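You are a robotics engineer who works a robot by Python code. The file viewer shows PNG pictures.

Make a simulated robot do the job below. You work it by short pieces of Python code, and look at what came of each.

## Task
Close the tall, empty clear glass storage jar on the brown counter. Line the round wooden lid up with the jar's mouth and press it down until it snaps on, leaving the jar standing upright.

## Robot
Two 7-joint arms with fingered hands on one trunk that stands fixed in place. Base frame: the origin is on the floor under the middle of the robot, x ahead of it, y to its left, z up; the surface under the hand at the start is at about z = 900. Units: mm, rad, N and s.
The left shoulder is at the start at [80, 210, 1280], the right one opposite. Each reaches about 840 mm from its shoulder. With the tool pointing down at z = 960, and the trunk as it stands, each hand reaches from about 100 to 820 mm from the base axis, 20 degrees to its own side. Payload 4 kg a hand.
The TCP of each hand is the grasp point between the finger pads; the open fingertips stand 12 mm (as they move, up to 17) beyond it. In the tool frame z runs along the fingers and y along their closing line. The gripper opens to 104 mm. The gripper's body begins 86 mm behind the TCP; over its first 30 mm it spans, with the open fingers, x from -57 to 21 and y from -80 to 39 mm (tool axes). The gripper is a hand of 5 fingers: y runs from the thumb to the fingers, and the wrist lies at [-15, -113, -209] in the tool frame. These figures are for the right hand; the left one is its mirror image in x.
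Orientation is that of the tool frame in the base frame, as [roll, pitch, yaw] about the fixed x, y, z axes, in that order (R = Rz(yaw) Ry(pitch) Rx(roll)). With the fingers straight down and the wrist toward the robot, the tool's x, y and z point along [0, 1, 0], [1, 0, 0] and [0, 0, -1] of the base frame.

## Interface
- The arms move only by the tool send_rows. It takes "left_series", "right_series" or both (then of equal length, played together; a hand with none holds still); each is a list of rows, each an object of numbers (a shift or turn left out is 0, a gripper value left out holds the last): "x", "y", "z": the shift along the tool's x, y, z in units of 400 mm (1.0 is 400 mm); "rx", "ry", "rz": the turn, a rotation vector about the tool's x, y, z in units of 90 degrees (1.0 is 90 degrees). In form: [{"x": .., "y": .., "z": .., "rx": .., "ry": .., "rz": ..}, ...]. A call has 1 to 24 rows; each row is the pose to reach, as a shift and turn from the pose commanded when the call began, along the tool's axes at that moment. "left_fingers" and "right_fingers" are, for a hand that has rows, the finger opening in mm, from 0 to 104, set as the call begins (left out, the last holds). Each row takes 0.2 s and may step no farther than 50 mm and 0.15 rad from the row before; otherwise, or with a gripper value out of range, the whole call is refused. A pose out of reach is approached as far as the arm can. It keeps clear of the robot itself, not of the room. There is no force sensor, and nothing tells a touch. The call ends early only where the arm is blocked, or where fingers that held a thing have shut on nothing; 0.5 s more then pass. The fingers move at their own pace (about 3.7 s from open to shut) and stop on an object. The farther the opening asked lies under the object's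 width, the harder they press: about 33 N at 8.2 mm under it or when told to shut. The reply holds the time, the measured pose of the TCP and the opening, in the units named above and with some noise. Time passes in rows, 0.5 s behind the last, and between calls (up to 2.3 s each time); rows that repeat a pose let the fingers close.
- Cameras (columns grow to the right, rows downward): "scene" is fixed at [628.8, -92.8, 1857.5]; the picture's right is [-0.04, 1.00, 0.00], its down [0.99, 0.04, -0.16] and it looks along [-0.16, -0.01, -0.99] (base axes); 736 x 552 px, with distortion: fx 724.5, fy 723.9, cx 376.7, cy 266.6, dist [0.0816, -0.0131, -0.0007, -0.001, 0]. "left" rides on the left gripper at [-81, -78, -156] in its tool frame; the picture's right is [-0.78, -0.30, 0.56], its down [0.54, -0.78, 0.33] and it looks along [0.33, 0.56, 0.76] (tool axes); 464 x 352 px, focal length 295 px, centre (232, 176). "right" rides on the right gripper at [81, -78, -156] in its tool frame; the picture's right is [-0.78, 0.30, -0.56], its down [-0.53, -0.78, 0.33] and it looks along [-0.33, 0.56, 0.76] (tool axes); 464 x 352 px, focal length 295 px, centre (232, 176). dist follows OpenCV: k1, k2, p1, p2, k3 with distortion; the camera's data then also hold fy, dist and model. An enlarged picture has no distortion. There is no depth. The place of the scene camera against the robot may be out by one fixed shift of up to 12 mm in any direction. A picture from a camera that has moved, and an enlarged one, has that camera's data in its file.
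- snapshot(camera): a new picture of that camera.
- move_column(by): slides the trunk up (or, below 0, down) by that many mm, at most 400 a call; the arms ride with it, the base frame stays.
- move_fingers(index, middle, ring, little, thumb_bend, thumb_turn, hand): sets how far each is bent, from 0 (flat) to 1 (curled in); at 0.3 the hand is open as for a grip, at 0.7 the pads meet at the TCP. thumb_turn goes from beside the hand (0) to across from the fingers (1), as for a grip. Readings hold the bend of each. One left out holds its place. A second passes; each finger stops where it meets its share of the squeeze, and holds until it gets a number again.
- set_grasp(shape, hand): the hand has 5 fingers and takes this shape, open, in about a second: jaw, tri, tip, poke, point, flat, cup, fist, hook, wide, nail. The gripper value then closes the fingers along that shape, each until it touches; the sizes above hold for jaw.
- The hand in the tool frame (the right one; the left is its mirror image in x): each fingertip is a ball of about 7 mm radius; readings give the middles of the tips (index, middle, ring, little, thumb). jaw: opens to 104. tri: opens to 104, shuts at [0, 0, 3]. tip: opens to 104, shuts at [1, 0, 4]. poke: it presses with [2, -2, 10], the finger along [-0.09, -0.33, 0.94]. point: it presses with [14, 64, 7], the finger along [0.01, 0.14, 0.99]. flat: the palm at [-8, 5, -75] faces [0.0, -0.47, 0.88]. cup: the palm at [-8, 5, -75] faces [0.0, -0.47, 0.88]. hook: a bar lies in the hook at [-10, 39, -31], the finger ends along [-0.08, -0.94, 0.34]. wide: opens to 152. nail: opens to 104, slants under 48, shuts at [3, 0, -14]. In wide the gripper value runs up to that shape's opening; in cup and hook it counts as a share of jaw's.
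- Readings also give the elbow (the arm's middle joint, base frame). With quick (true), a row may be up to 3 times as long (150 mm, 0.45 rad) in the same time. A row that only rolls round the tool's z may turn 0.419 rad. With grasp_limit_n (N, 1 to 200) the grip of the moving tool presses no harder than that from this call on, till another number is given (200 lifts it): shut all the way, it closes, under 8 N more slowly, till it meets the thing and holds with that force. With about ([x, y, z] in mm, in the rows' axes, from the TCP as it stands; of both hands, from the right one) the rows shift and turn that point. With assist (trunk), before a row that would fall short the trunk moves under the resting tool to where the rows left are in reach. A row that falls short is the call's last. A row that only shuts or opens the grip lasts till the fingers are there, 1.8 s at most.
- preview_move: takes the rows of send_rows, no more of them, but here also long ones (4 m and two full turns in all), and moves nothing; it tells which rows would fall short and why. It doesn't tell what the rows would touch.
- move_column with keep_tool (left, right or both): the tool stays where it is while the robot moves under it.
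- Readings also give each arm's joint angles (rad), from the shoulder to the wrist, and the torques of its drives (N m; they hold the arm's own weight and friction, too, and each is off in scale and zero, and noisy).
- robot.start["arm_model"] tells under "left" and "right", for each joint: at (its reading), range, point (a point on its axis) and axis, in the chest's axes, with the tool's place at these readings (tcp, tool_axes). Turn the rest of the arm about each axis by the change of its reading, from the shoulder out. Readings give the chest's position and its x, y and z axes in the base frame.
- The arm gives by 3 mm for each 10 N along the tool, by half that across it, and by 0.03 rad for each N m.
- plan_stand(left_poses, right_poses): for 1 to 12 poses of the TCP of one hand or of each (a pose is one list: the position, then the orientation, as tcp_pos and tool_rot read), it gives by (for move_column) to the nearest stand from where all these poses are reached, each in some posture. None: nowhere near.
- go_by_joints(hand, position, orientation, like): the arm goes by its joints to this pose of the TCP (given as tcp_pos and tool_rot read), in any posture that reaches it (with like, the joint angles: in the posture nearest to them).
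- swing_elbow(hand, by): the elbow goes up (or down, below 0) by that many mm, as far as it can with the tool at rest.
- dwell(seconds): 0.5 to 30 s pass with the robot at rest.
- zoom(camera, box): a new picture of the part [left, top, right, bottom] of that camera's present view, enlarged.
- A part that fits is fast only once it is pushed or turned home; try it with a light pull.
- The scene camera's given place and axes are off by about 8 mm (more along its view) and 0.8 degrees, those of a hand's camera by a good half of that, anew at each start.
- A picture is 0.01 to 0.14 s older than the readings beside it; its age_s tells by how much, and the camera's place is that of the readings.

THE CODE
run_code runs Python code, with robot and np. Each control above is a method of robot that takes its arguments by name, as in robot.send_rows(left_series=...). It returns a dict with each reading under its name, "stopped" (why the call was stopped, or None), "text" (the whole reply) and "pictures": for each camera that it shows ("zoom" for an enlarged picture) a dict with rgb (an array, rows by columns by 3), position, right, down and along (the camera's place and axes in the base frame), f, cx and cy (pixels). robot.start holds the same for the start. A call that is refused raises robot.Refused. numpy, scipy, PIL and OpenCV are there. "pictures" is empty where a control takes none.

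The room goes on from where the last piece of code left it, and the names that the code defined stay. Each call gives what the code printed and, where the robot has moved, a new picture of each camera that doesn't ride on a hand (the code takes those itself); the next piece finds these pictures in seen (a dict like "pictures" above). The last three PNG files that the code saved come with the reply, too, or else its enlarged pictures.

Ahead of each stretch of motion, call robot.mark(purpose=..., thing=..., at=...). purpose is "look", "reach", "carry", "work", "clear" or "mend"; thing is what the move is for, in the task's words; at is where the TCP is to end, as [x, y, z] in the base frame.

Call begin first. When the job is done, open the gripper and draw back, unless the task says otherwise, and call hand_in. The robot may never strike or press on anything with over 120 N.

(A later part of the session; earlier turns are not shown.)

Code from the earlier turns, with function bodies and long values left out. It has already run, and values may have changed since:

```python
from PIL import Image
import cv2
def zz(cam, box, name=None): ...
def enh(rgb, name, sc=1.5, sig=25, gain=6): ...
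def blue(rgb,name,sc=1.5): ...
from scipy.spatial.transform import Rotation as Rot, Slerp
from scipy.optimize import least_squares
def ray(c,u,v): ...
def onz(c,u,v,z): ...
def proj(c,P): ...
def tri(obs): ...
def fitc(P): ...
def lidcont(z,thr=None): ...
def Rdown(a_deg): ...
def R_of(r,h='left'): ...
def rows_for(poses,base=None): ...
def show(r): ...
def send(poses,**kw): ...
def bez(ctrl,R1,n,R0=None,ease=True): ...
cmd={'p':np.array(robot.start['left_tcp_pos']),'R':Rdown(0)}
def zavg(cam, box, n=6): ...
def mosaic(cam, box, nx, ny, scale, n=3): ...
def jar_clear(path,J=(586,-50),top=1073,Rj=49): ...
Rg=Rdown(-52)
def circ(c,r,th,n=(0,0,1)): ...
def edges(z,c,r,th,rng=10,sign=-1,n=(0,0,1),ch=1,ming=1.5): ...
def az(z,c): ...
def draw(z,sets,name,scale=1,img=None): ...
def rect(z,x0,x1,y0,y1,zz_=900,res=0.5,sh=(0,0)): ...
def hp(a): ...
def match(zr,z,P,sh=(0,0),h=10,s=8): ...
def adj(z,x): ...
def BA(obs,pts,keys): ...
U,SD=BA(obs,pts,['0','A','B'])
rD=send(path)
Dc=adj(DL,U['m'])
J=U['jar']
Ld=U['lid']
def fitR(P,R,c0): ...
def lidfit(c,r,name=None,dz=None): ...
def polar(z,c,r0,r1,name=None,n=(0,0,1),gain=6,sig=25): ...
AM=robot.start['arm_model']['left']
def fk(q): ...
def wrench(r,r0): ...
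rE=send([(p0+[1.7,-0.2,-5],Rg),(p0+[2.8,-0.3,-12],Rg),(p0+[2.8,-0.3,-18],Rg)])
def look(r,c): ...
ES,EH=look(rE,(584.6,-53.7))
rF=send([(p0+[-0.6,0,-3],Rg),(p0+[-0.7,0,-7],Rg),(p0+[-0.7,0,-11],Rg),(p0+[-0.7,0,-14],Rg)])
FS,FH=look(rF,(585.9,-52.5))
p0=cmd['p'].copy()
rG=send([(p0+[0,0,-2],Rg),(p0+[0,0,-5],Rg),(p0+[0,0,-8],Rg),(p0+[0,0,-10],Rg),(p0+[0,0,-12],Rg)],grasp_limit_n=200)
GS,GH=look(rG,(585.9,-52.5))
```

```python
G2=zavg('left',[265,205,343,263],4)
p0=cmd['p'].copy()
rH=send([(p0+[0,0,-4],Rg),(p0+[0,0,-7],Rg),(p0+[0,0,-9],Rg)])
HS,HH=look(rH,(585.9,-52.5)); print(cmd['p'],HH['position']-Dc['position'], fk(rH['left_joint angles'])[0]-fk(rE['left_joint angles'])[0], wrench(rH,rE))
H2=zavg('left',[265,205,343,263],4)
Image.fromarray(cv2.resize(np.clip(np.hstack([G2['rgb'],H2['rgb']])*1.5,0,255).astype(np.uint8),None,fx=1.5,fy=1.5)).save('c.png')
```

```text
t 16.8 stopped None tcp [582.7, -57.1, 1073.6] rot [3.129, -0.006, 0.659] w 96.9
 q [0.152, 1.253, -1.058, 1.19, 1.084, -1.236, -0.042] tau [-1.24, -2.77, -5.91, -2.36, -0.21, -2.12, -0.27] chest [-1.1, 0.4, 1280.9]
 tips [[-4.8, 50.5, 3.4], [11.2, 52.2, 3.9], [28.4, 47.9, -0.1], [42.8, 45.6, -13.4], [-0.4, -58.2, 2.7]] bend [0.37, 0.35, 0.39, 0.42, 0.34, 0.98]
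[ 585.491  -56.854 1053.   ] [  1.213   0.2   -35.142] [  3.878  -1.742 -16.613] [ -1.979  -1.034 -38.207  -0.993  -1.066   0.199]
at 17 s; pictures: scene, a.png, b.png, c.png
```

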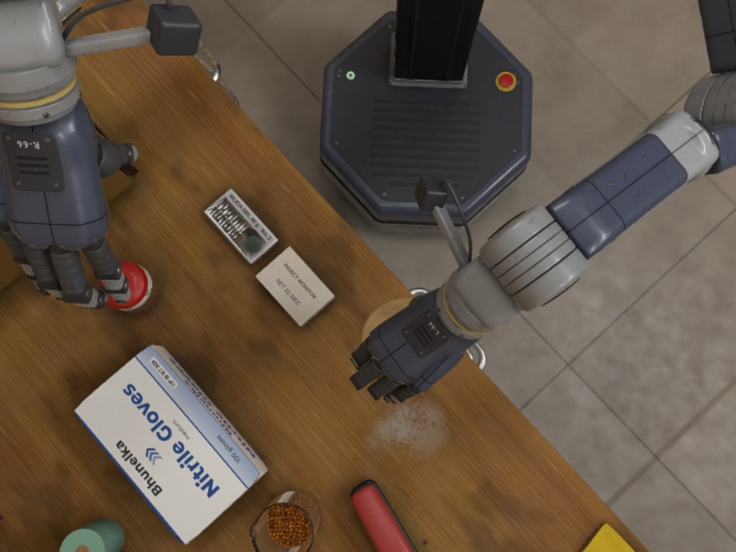

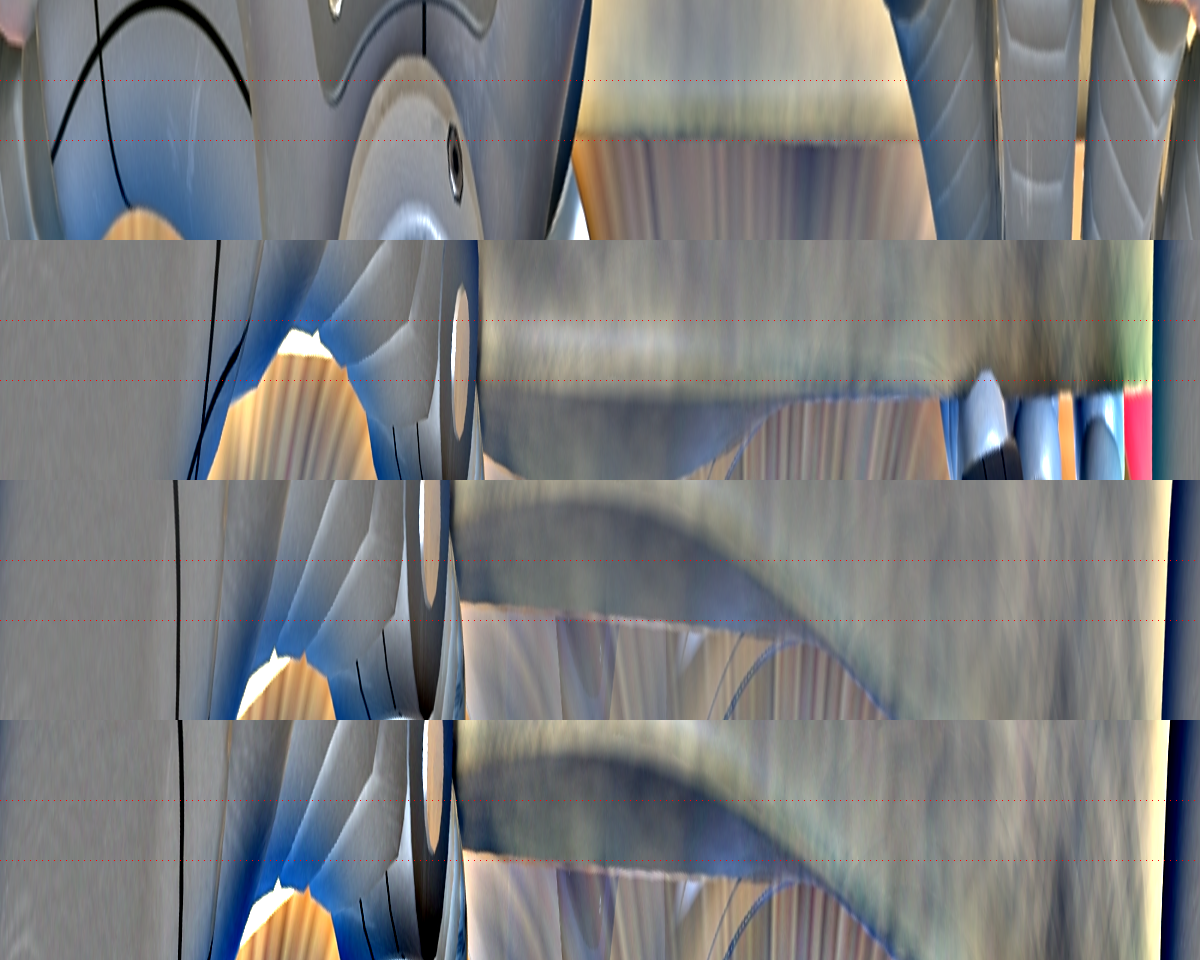

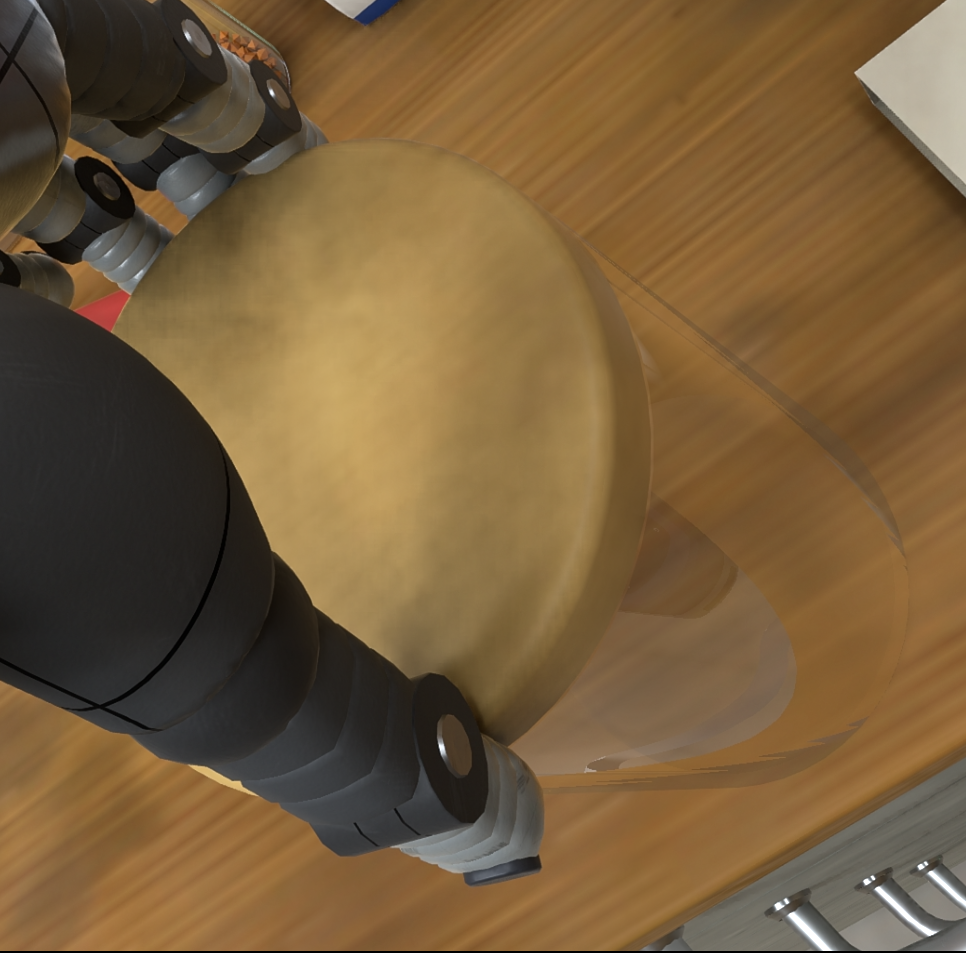

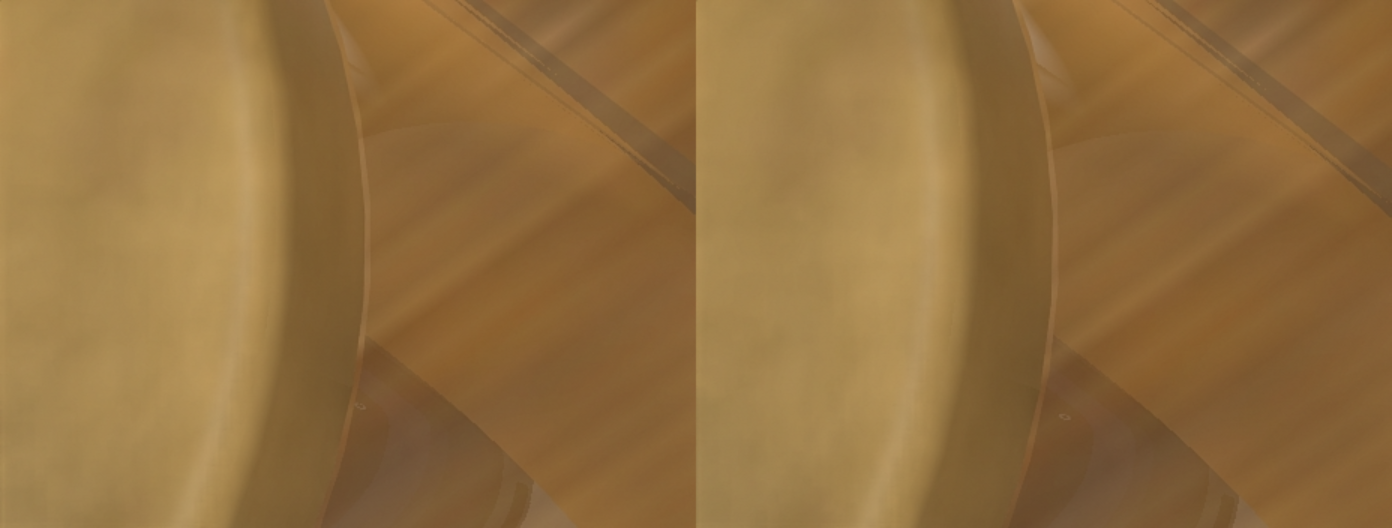

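```python
p0=cmd['p'].copy()
robot.mark(purpose='work',thing='round wooden lid',at=[583,-57,1079])
rI=send([([p0[0],p0[1],z],Rg) for z in (1062,1071,1077,1080)])
IS,IH=look(rI,(585.9,-52.5)); print(cmd['p'],IH['position']-Dc['position'], fk(rI['left_joint angles'])[0]-fk(rE['left_joint angles'])[0], wrench(rI,rE))
I2=zavg('left',[265,205,343,263],4)
Image.fromarray(cv2.resize(np.clip(np.hstack([H2['rgb'],I2['rgb']])*1.5,0,255).astype(np.uint8),None,fx=1.5,fy=1.5)).save('c.png')
```

```text
t 18.1 stopped None tcp [583.3, -56.3, 1078.3] rot [3.141, 0.004, 0.662] w 97.1
 q [0.154, 1.264, -1.045, 1.206, 1.087, -1.269, -0.026] tau [-0.24, 16.79, 6.85, 4.21, 0.28, 1.37, 0.02] chest [4.3, -1.0, 1279.2]
 tips [[-5.6, 51.2, 3.7], [11.2, 52.2, 3.9], [27.7, 48.0, 0.7], [42.8, 45.6, -13.4], [-1.6, -56.9, 2.0]] bend [0.36, 0.35, 0.39, 0.42, 0.34, 0.97]
[ 585.491  -56.854 1080.   ] [  3.399   0.399 -27.201] [-0.74   0.184 -8.104] [-0.967  0.845  4.774 -0.079 -0.123  0.041]
at 18 s; pictures: scene, a.png, b.png, c.png
```

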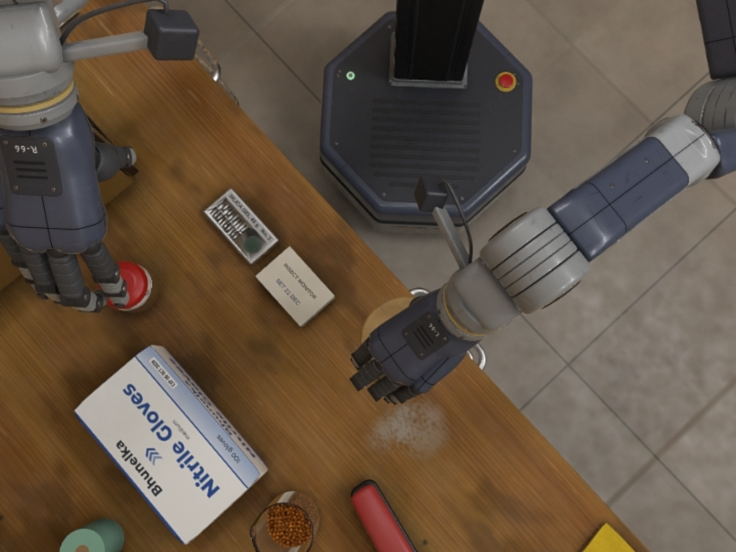

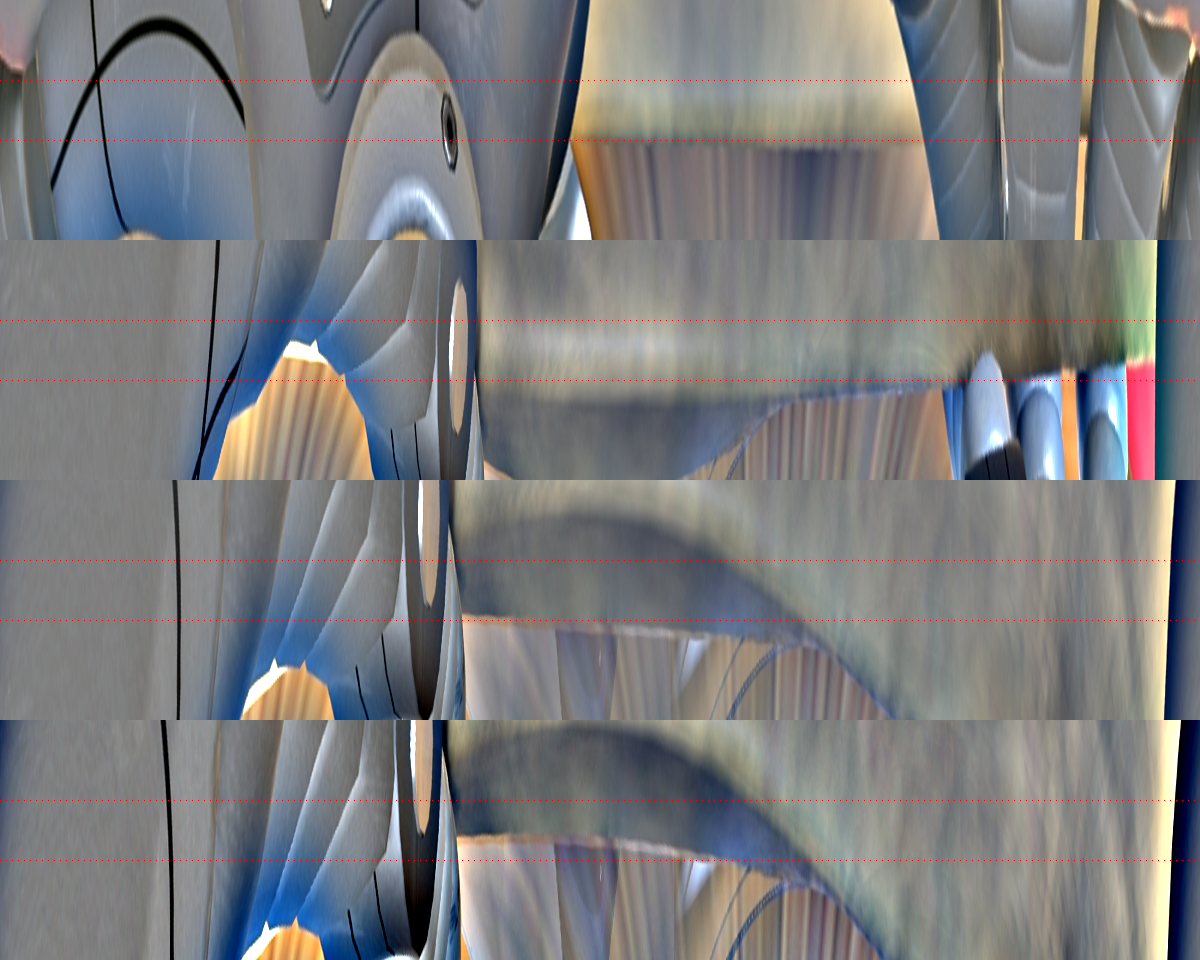

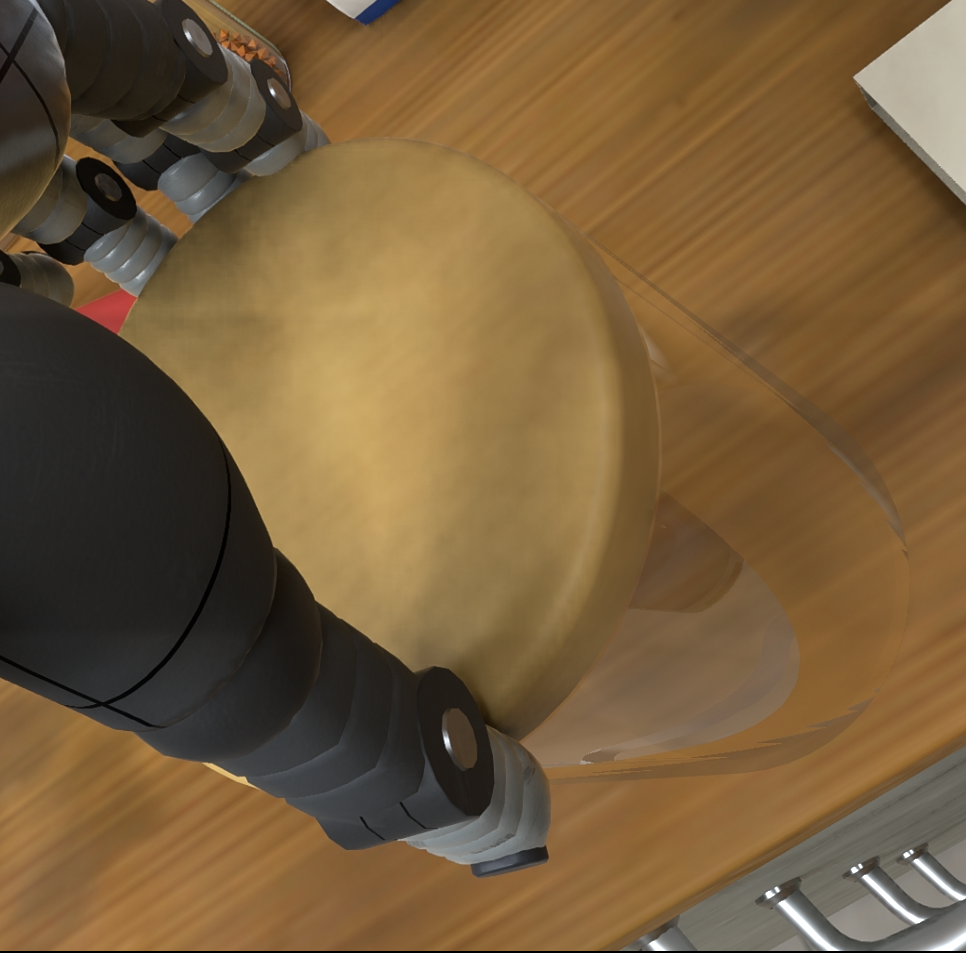

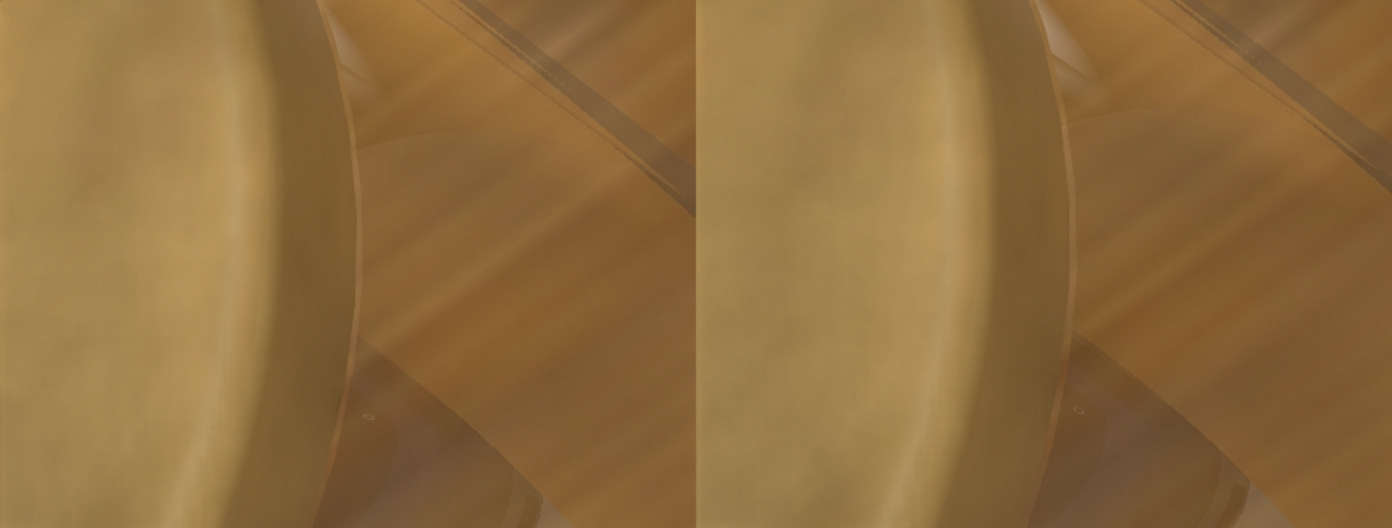

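```python
p0=cmd['p'].copy()
robot.mark(purpose='work',thing='glass storage jar',at=[583,-57,1075])
rJ=send([([p0[0],p0[1],z],Rg) for z in (1076.5,1074,1073)]); print(wrench(rJ,rE))
robot.mark(purpose='clear',thing='round wooden lid',at=[530,95,1180])
rK=send([(cmd['p'].copy(),Rg)],left_fingers=120); print(wrench(rK,rE))
KH=adj(mosaic('left',[150,125,380,352],3,3,4.2),U['m'])
Image.fromarray(np.clip(KH['rgb']*1.4,0,255).astype(np.uint8)).save('a.png')
path=bez([[p0[0],p0[1],1150],[570,-20,1180],[530,95,1180]],Rdown(-35),9)
pv=robot.preview_move(left_series=rows_for(path))['text']; print(pv,[np.round(p) for p,_ in path])
if rK['left_grip_width']>112 and pv.startswith('every'):
    rL=send(path)
    LH=adj(mosaic('left',[250,20,464,240],3,3,4.2),U['m'])
    Image.fromarray(np.clip(LH['rgb']*1.3,0,255).astype(np.uint8)).save('b.png')
    LS=adj(zavg('scene',[345,290,468,390]),U['s'])
    Image.fromarray(LS['rgb'].astype(np.uint8)).save('c.png')
```

```text
t 19.0 stopped None tcp [582.2, -57.7, 1075.6] rot [3.141, 0.002, 0.662] w 97.1
 q [0.152, 1.255, -1.047, 1.206, 1.082, -1.262, -0.028] tau [-0.27, 14.72, 4.96, 2.54, -0.08, 0.79, -0.08] chest [3.7, -0.3, 1279.5]
 tips [[-5.6, 51.2, 3.7], [10.6, 53.4, 3.6], [27.9, 48.1, 0.3], [42.8, 45.6, -13.4], [-1.6, -56.9, 2.0]] bend [0.36, 0.35, 0.39, 0.42, 0.33, 0.98]
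[ 2.288 -0.613 -0.622  0.356  0.341 -0.072]
t 20.6 stopped None tcp [582.3, -57.0, 1074.5] rot [3.141, 0.002, 0.662] w 121.8
 q [0.154, 1.251, -1.049, 1.21, 1.079, -1.26, -0.028] tau [-0.41, 14.72, 5.33, 3.3, 0.24, 0.88, -0.02] chest [4.7, -1.4, 1279.9]
 tips [[-5.8, 67.1, -2.0], [11.0, 66.0, -0.9], [27.9, 67.1, -4.0], [42.7, 64.0, -22.3], [0.3, -67.5, -2.7]] bend [0.26, 0.26, 0.25, 0.22, 0.01, 0.98]
[-0.315  0.281  0.142 -0.01   0.012 -0.011]
every row is in reach
left fingertips at the last pose, as now bent (base frame): [[579.0, 52.0, 1182.0], [589.0, 65.0, 1181.0], [598.0, 79.0, 1184.0], [604.0, 94.0, 1203.0], [473.0, 133.0, 1183.0]] [array([ 585.,  -56., 1087.]), array([ 584.,  -53., 1109.]), array([ 580.,  -43., 1134.]), array([ 572.,  -22., 1156.]), array([ 562.,    6., 1170.]), array([ 551.,   35., 1176.]), array([ 542.,   61., 1179.]), array([ 535.,   82., 1180.]), array([ 530.,   95., 1180.])]
t 23.3 stopped None tcp [528.0, 93.8, 1182.8] rot [3.138, -0.001, 0.953] w 121.8
 q [0.543, 1.347, -0.901, 1.648, 1.145, -1.614, 0.258] tau [-0.61, 12.71, 5.17, 1.42, -0.04, 0.85, -0.02] chest [3.9, 0.1, 1280.0]
 tips [[-6.2, 66.6, -1.4], [11.0, 66.0, -0.9], [27.9, 67.1, -4.0], [43.6, 63.7, -24.3], [0.3, -67.5, -2.7]] bend [0.26, 0.26, 0.25, 0.21, 0.0, 0.98]
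at 23 s; pictures: scene, a.png, b.png, c.png
```

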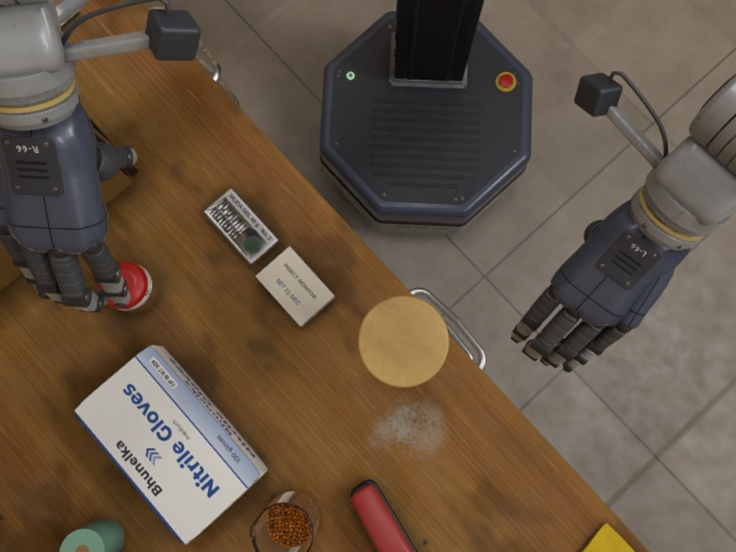

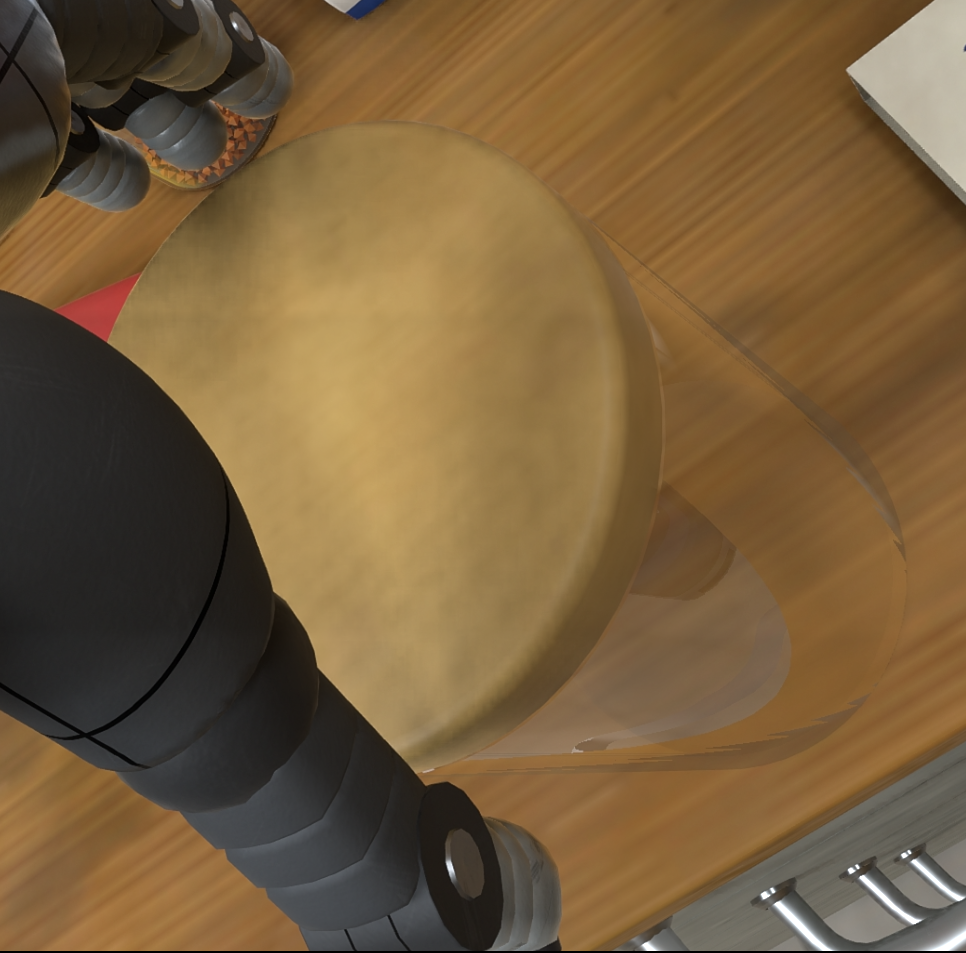

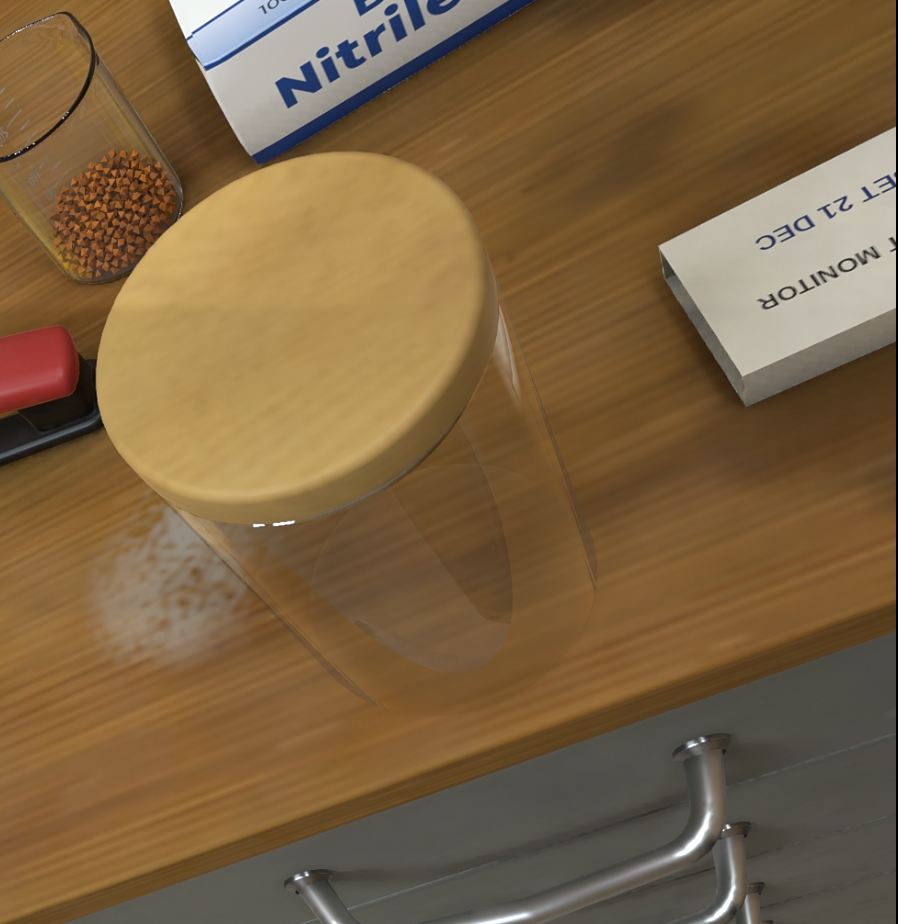

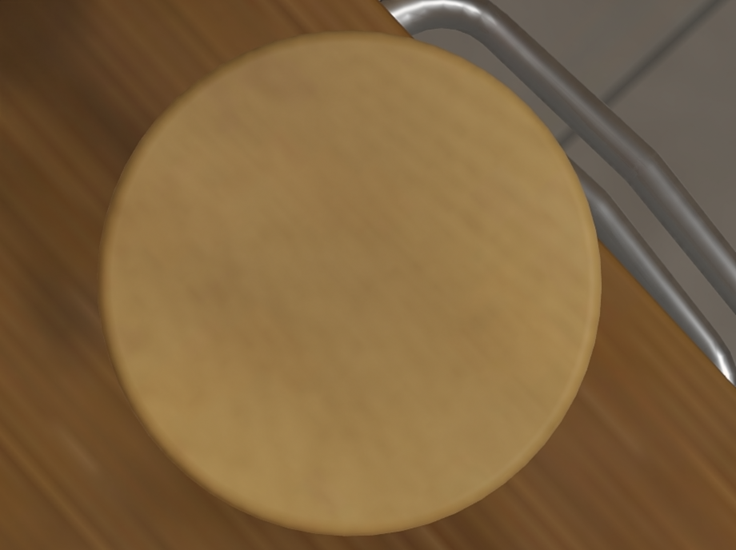

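```python
ztop=J[2]+14.7
e=edges(LS,[586,-55,ztop],49.6,np.radians(np.arange(0,360,4)),14,sign=-1,ming=.8); cS,_=fitR(onz(LS,e[:,0],e[:,1],ztop),49.6,[586,-55]); print('scene centre',cS)
c0=np.r_[cS,ztop]; a=az(LH,c0)
e1=edges(LH,c0,49.4,a+np.pi+np.radians(np.arange(-90,91,3)),12,sign=0,ming=1.0)
e2=edges(LH,c0-[0,0,14.7],49.4,a+np.radians(np.arange(-50,51,3)),9,sign=-1,ming=.8)
def rr(x):
    n=np.array([x[3],x[4],1]); n/=np.linalg.norm(n); out=[]
    for E,h in ((e1,0),(e2,-14.7)):
        c=x[:3]+h*n; d=ray(LH,E[:,0],E[:,1]); P=LH['position']+d*(((c-LH['position'])@n)/(d@n))[:,None]; out.append(np.linalg.norm(P-c,axis=1)-Ld[4])
    return np.concatenate(out)
s=least_squares(rr,np.r_[c0,0,0],loss='soft_l1',f_scale=.15); print(s.x[:3],'expected z',ztop,'tilt deg',np.degrees(s.x[3:]),np.median(np.abs(s.fun)))
Z=zavg('left',[275,80,380,160],4); Image.fromarray(cv2.resize(np.clip(Z['rgb']*1.3,0,255).astype(np.uint8),None,fx=2,fy=2)).save('a.png')
```

```text
scene centre [584.488 -55.253]
[ 583.965  -55.281 1079.51 ] expected z 1078.3150205075076 tilt deg [-0.125 -0.099] 0.05879653107014349
at 23 s; pictures: a.png
```

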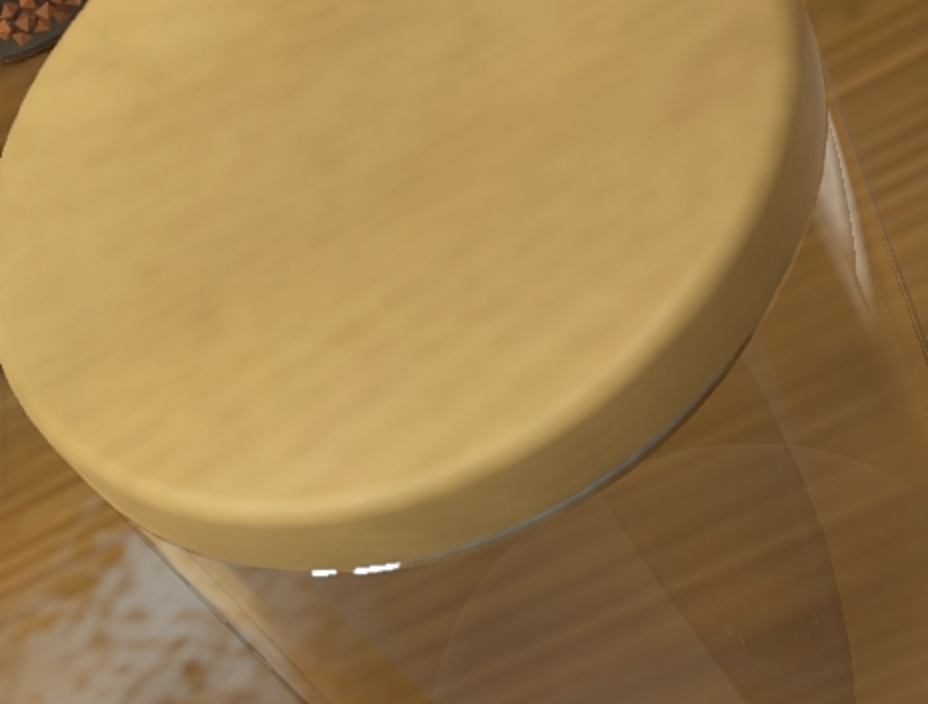

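Request:
hand_in()

```text
Handed in.
```

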